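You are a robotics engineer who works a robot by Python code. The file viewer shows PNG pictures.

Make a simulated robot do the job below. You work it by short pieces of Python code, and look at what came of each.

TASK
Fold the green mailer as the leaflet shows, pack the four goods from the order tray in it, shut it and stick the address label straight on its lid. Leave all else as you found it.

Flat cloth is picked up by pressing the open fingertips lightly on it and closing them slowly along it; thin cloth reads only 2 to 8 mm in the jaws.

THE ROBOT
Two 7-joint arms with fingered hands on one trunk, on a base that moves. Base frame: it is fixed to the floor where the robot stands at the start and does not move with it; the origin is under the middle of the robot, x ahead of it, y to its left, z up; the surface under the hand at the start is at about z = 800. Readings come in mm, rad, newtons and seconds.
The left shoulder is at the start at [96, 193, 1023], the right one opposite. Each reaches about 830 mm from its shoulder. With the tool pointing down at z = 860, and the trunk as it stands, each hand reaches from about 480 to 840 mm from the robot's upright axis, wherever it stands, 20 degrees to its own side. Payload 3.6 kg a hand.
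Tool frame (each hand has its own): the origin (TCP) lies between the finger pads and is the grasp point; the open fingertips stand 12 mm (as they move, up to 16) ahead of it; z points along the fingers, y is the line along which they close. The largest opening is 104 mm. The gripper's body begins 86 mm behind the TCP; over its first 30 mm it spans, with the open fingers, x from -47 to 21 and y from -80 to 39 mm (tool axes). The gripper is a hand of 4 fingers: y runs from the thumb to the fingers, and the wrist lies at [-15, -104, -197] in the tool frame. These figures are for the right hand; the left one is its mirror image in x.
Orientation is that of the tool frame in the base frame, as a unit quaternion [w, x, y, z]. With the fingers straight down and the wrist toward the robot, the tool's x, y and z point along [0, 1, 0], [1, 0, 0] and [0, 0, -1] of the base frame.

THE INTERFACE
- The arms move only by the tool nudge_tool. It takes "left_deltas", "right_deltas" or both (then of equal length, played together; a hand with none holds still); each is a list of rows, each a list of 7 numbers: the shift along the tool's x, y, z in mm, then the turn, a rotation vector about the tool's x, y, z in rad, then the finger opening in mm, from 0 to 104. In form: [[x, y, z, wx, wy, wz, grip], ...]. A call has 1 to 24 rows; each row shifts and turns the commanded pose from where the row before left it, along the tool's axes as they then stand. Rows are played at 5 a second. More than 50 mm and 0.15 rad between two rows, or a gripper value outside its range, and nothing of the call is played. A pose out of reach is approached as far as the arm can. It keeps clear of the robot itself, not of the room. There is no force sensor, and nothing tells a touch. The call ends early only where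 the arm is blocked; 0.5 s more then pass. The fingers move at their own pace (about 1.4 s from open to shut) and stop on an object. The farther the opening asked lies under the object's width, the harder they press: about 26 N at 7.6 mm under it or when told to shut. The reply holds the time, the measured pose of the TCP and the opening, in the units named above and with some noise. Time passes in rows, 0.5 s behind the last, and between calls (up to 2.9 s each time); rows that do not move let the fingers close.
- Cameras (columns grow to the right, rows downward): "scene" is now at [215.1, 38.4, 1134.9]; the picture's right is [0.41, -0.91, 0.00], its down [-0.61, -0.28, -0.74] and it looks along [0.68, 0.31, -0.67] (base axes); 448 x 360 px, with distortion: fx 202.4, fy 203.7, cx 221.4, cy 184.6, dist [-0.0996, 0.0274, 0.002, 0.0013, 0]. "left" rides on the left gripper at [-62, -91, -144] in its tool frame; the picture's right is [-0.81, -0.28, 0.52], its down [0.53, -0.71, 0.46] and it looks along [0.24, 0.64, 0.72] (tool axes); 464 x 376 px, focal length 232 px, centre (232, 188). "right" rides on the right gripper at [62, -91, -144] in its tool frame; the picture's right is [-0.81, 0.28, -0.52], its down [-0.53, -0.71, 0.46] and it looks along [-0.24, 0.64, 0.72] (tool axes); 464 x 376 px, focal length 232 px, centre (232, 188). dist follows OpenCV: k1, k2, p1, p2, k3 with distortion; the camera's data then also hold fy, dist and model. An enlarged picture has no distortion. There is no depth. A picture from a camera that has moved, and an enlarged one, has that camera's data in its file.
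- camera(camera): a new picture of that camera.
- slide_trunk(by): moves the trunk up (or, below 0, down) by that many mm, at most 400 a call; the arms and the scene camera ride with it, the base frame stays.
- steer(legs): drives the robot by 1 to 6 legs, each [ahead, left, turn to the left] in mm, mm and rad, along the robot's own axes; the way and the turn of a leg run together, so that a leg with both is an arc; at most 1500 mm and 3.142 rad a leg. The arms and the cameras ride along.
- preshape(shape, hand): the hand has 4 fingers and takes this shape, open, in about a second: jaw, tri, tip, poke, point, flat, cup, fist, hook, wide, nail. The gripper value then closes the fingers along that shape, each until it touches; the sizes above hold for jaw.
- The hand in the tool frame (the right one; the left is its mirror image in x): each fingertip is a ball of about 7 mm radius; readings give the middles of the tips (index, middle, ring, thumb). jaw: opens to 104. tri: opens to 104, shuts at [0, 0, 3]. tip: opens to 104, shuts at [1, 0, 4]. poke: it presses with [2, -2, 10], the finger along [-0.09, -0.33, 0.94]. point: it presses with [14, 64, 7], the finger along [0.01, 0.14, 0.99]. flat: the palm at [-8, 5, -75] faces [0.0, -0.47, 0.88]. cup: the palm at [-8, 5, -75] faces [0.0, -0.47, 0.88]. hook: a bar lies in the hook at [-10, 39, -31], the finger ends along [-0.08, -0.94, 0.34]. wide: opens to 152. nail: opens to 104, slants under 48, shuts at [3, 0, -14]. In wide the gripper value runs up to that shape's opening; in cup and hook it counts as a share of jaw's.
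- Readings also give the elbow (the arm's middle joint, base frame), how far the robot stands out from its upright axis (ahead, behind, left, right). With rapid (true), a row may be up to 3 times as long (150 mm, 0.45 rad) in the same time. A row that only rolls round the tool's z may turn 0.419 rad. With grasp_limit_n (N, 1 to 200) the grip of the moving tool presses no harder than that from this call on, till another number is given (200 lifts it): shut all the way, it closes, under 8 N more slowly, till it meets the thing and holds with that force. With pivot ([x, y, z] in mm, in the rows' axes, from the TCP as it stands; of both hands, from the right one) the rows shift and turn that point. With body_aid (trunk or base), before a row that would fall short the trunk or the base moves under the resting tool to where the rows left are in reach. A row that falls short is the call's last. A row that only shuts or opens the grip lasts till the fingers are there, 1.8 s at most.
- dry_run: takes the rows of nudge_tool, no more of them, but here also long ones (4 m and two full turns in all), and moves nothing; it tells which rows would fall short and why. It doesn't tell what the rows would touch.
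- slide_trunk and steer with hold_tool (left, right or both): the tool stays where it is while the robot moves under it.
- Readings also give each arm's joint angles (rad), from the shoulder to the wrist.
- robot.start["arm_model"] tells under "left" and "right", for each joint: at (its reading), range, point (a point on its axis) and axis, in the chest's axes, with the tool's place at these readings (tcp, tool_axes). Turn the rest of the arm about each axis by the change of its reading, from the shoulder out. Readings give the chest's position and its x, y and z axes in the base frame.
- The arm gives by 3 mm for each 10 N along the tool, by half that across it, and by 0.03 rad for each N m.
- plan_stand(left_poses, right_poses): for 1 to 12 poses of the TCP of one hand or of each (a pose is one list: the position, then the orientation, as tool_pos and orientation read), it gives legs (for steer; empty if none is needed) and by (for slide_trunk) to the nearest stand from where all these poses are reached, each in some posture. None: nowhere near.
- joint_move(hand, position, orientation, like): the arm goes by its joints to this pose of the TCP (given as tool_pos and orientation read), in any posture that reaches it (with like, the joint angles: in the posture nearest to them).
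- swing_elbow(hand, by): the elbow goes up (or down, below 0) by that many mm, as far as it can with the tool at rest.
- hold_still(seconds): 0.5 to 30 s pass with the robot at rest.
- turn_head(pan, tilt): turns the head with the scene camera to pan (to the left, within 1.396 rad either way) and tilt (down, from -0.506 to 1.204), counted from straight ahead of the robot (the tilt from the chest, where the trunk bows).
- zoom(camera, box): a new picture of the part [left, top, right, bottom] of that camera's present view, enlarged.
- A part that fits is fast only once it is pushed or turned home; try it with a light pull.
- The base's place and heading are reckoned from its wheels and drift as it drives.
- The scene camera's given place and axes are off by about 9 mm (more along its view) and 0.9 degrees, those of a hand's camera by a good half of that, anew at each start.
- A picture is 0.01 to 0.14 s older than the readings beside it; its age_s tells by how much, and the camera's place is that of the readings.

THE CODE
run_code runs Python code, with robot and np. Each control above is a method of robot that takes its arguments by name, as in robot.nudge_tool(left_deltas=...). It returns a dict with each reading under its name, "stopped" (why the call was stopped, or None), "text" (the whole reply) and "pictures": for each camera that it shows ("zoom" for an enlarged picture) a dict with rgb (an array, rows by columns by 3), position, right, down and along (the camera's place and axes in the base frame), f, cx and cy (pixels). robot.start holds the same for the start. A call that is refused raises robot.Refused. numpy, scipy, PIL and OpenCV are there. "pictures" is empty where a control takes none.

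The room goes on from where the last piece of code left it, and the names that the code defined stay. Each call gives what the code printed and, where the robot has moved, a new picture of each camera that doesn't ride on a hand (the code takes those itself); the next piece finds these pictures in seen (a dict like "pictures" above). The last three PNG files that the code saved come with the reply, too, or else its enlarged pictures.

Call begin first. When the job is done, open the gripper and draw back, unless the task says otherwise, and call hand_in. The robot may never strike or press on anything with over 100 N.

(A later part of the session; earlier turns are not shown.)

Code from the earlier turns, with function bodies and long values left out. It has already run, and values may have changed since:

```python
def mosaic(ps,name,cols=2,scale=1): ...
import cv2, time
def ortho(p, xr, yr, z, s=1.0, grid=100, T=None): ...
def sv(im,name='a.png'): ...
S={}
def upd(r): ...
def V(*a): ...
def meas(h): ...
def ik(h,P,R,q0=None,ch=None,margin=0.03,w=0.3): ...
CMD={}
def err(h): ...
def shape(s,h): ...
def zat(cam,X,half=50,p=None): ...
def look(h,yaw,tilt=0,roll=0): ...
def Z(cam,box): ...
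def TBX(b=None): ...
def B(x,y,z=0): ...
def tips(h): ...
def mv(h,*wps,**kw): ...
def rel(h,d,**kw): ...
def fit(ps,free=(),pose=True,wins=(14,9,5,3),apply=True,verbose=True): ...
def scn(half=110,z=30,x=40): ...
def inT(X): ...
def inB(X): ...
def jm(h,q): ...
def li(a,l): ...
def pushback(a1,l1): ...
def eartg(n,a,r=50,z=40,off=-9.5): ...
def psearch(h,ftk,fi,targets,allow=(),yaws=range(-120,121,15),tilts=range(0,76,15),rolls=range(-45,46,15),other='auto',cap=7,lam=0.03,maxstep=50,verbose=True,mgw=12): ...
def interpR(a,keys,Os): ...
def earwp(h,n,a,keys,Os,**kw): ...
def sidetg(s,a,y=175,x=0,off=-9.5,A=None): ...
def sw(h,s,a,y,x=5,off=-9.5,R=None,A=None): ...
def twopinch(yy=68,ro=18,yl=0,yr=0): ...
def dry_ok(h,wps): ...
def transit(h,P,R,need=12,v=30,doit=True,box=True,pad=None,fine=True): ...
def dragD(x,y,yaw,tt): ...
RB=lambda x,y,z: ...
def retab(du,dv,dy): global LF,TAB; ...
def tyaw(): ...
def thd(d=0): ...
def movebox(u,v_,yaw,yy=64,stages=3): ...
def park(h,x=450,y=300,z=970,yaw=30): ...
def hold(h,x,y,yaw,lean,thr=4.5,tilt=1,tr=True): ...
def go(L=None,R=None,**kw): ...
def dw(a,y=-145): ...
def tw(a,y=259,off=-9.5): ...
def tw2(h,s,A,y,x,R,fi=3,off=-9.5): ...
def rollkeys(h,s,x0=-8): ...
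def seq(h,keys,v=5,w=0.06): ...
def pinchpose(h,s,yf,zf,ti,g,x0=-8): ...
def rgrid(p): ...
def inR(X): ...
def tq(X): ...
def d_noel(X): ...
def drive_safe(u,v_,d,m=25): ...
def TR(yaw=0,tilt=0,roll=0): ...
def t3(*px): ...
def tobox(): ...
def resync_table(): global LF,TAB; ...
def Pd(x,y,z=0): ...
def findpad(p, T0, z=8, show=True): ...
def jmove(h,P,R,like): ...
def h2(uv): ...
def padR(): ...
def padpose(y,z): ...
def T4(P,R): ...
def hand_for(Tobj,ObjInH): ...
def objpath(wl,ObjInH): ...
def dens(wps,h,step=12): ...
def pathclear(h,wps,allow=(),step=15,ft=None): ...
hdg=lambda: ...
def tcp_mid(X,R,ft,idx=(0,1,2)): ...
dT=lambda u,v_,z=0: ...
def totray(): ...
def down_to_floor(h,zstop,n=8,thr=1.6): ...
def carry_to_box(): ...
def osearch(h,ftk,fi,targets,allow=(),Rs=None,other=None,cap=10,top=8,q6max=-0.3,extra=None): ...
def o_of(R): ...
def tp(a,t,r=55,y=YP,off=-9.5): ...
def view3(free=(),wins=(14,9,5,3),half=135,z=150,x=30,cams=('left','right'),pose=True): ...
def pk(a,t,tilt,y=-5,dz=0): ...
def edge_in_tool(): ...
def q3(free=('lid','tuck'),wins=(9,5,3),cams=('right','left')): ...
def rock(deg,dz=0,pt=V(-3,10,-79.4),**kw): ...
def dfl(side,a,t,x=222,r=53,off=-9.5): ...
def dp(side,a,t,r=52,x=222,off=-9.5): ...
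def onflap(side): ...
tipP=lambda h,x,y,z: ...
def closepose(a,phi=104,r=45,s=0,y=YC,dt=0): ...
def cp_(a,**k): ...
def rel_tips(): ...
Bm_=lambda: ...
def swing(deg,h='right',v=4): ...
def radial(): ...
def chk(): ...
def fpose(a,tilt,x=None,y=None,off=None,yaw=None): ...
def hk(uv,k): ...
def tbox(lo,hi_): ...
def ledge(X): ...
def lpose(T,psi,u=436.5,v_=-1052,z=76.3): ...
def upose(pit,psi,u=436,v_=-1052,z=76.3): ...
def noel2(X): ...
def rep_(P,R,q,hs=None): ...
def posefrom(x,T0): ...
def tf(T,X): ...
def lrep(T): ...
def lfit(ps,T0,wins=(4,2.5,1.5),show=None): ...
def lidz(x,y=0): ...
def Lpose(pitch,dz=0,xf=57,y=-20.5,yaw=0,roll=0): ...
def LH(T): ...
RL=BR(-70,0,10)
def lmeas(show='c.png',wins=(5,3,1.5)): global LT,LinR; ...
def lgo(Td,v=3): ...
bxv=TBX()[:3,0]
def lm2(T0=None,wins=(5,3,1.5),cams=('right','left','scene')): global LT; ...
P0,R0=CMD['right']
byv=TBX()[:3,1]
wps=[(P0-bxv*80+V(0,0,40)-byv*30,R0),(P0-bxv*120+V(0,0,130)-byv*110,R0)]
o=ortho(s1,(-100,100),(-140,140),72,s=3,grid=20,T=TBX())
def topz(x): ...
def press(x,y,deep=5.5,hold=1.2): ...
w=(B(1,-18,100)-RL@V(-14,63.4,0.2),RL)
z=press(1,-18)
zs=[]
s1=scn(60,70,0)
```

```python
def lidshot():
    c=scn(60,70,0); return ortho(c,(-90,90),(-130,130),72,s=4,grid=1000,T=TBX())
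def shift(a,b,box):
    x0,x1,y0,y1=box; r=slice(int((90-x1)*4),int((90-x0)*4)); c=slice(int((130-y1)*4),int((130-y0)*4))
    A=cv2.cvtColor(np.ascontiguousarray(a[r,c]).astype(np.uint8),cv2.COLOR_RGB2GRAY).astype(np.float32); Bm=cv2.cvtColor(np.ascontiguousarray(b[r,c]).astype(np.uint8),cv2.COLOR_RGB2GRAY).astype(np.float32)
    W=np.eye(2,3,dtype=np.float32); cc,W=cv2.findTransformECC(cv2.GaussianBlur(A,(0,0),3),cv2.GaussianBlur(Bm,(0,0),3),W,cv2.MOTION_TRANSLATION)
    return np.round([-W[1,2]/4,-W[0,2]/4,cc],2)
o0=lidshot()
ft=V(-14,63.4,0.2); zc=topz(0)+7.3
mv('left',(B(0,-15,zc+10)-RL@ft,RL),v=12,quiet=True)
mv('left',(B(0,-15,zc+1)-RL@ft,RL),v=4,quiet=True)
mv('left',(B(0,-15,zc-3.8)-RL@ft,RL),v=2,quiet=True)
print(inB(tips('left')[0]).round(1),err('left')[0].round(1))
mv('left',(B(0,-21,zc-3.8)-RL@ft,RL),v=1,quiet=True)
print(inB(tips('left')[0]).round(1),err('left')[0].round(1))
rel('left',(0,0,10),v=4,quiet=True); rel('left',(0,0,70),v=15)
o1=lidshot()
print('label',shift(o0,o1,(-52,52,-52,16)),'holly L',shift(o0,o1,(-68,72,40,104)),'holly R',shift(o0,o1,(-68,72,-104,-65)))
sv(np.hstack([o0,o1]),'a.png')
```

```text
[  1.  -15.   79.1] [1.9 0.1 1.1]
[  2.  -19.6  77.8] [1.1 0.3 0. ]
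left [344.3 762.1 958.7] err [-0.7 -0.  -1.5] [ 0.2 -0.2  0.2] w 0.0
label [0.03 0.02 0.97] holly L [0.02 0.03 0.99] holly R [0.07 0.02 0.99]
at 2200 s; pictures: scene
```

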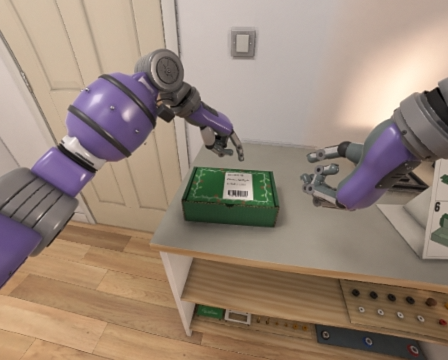

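```python
mv('left',(B(0,-15,zc+10)-RL@ft,RL),v=12,quiet=True)
mv('left',(B(0,-15,zc+1)-RL@ft,RL),v=4,quiet=True)
mv('left',(B(0,-15,zc-6.5)-RL@ft,RL),v=2,quiet=True)
upd(robot.hold_still(seconds=2))
print(inB(tips('left')[0]).round(1),err('left')[0].round(1))
mv('left',(B(0,-22,zc-6.5)-RL@ft,RL),v=1,quiet=True)
upd(robot.hold_still(seconds=0.5))
print(inB(tips('left')[0]).round(1),err('left')[0].round(1),np.round(S['left_fingertips'][0],1))
rel('left',(0,0,10),v=3,quiet=True); rel('left',(0,0,70),v=15)
o2=lidshot()
print('label',shift(o1,o2,(-52,52,-52,16)),'holly L',shift(o1,o2,(-68,72,40,104)),'holly R',shift(o1,o2,(-68,72,-104,-65)))
sv(o2,'b.png')
```

```text
[  0.5 -15.7  77.8] [ 0.4 -1.3  3.3]
[  0.3 -21.5  77.4] [ 0.1 -0.   1.9] [-13.7  62.9  -0.6]
left [345.6 760.8 958.4] err [ 0.1 -0.4  0.9] [ 0.2 -0.3  0.1] w 0.1
label [-0.14 -0.12  1.  ] holly L [-0.09 -0.15  1.  ] holly R [-0.11 -0.1   0.99]
at 2211 s; pictures: scene, b.png
```

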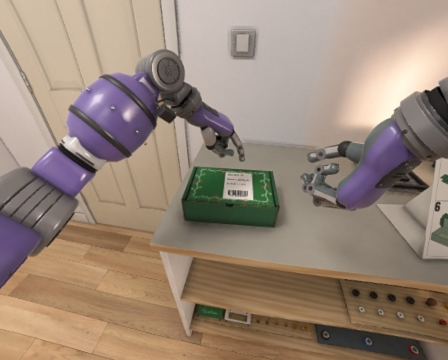

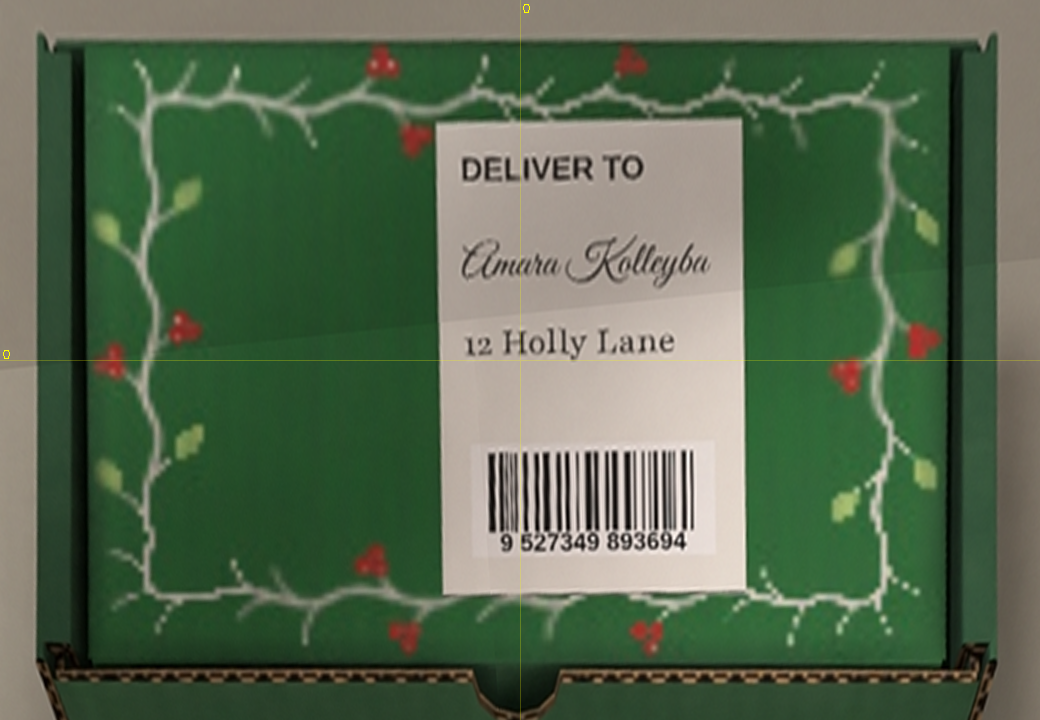

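```python
z=press(6,-18,deep=8.5,hold=3)
rel('left',(0,0,90),v=20,quiet=True)
shape('jaw','left'); 
try:
    transit('left',RB(330,350,1130),look(0,np.degrees(hdg()) if abs(hdg())<3.2 else hdg(),30,0),need=20,v=35,fine=False)
except Exception as e: print(e)
shape('jaw','right')
print(meas('left'),meas('right'),S['left_width'],S['right_width'])
```

```text
(6, -18) [(-1.3, -1.1), (-0.5, 0.8), (-0.6, 0.8), (-1.7, 2.4), (-1.4, 3.9), (-0.9, 4.9)] tip [  7.  -20.2  78.2] err [ 1.6 -1.   4.8] [-14.4  63.9   0. ]
goal out of reach 4
(array([349.4, 768.3, 987. ]), array([[ 0.671,  0.731,  0.122],
       [ 0.72 , -0.682,  0.129],
       [ 0.178,  0.001, -0.984]])) (array([ 285.5,  537.7, 1037.5]), array([[ 0.767, -0.391,  0.509],
       [-0.602, -0.164,  0.781],
       [-0.222, -0.906, -0.361]])) 103.1 97.7
at 2225 s; pictures: scene, 2918_zoom.png
```

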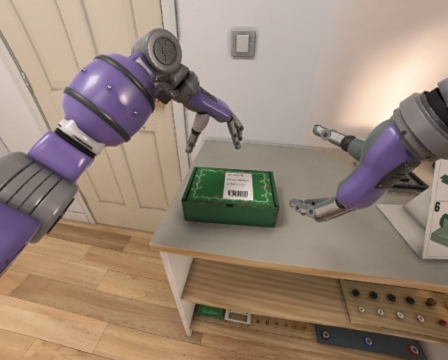

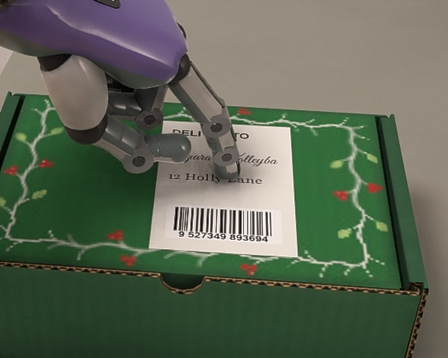

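```python
Rp=np.array([[-0.11,0.863,0.494],[0.994,0.095,0.056],[0.001,0.497,-0.868]]); U,_,Vt=np.linalg.svd(Rp); Rp=U@Vt
try: transit('left',V(-20,890,1110),Rp,need=20,v=35,fine=False)
except Exception as e: print('L',e)
P,R=CMD['right']
w=[(P-bxv*60+V(0,0,50)-byv*30,R)]
pathclear('right',w,step=30); ok=dry_ok('right',w); print(ok)
if ok[0]: mv('right',*w,v=20)
print(meas('left')[0],S['right_joint angles'])
```

```text
['t0-front 169', 't0-front 196', 't0-front 223']
[ 2.02  0.98 -0.67  2.34  1.76 -1.69 -2.16]
(True, 'every row is in reach')
right [ 245.1  482.8 1087.4] err [ 0.9 -1.1 -0.1] [ 0.3  0.  -0.2] w 102.3
[ -21.1  889.  1107.3] [2.007, 0.986, -0.66, 2.342, 1.758, -1.691, -2.161]
at 2229 s; pictures: scene
```

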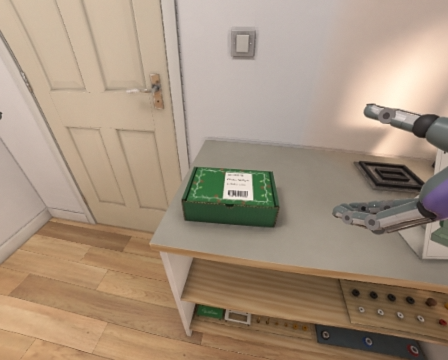

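```python
yw=np.degrees(S['robot x, y, heading'][2])
P1,R1=RB(400,-260,1120),look(0,yw,45,0)
q,e=ik('right',P1,R1,np.array(S['right_joint angles'])); print(q.round(2),e,inT(P1),inT(meas('right')[0]))
try: 
    w=transit('right',P1,R1,need=40,v=25,fine=False,doit=False); pathclear('right',w,step=40)
except Exception as e: print('R',e)
upd(robot.turn_head(pan=-0.75,tilt=0.55))
```

```text
[ 2.94 -0.32 -2.54  2.48  1.11 -1.98 -2.97] 260.0804973063574 [ -61.42  -486.635  320.   ] [ -36.88  -358.615  287.4  ]
R goal out of reach 70
at 2231 s; pictures: scene
```

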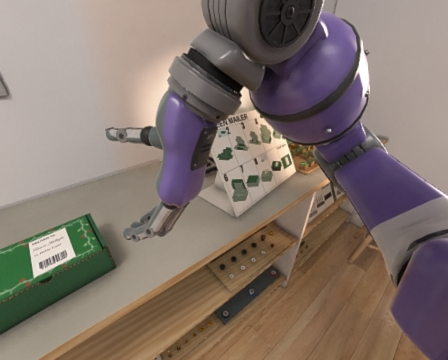

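```python
z1=Z('scene',[205,110,325,220]); z2=Z('scene',[245,140,305,200])
upd(robot.turn_head(pan=0.1,tilt=0.65)); upd(robot.hold_still(seconds=10))
s1=scn(62,50,0); A2,b2=fit([s1],free=('lid','front'),wins=(6,3,2))
o3=lidshot(); print('label',shift(o2,o3,(-52,52,-52,16)),'holly L',shift(o2,o3,(-68,72,40,104)))
r=lambda c,w:cv2.resize(np.ascontiguousarray(c['rgb']).astype(np.uint8),(int(c['rgb'].shape[1]*w/c['rgb'].shape[0]),w),interpolation=cv2.INTER_CUBIC)
sv(np.hstack([r(z1,600),r(z2,600)]),'a.png'); sv(r(s1,700),'b.png')
print(S['left_width'],S['right_width'])
```

```text
{'x': 372.6, 'y': 727.5, 'yaw': 26.8, 'lid': 92.0, 'front': 88.0} n 258 med 0.66
label [-0.19  0.05  0.88] holly L [-0.11  0.04  0.91]
103.1 102.3
at 2242 s; pictures: scene, a.png, b.png
```

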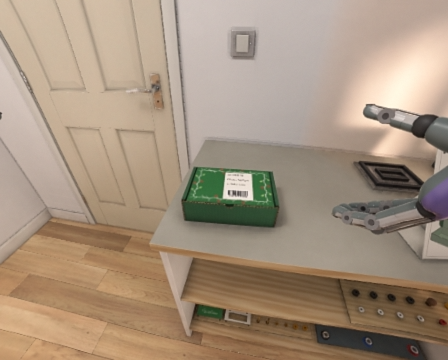

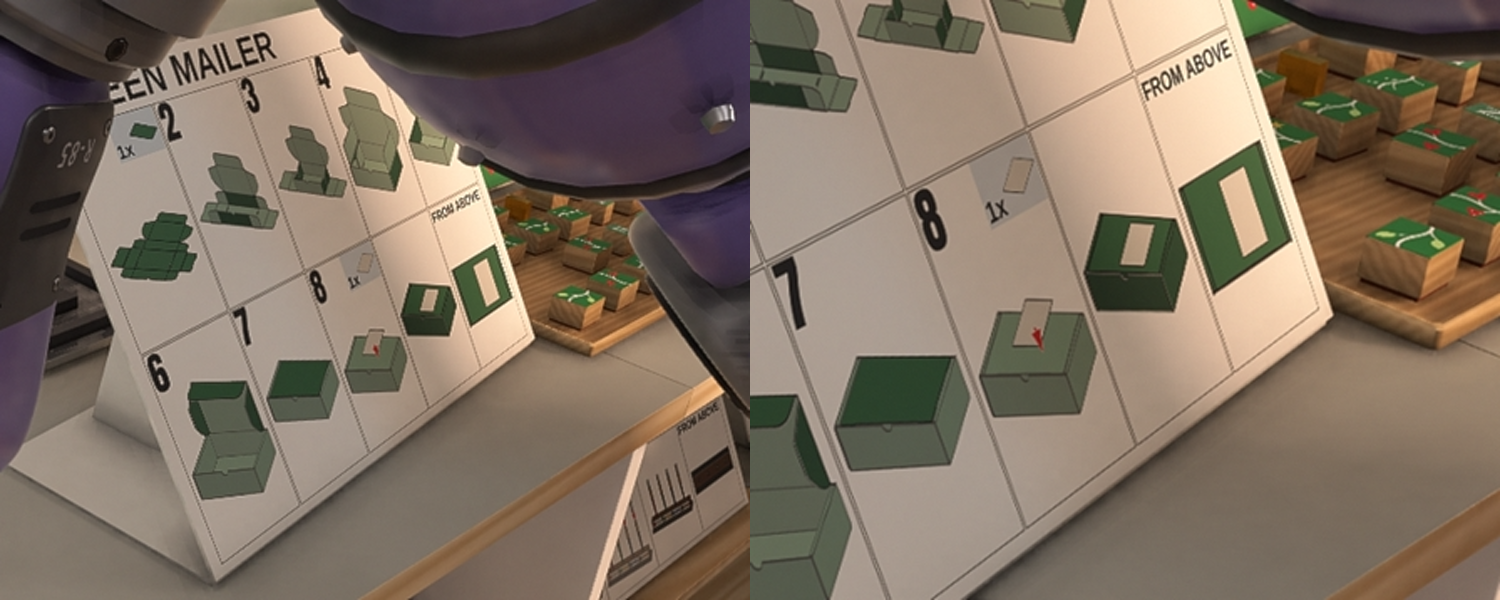

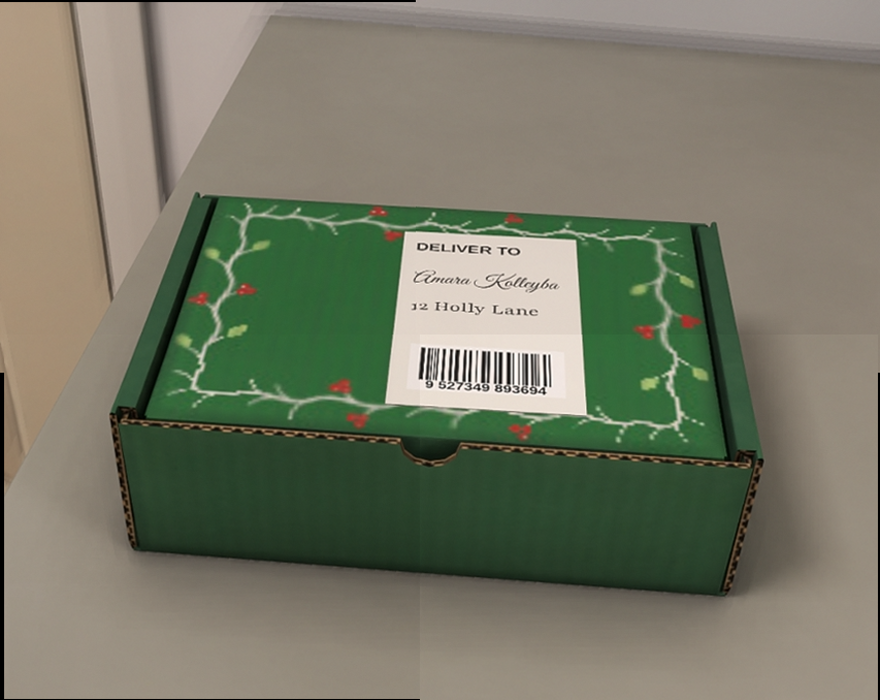

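Request:
hand_in()

```text
Handed in.
```

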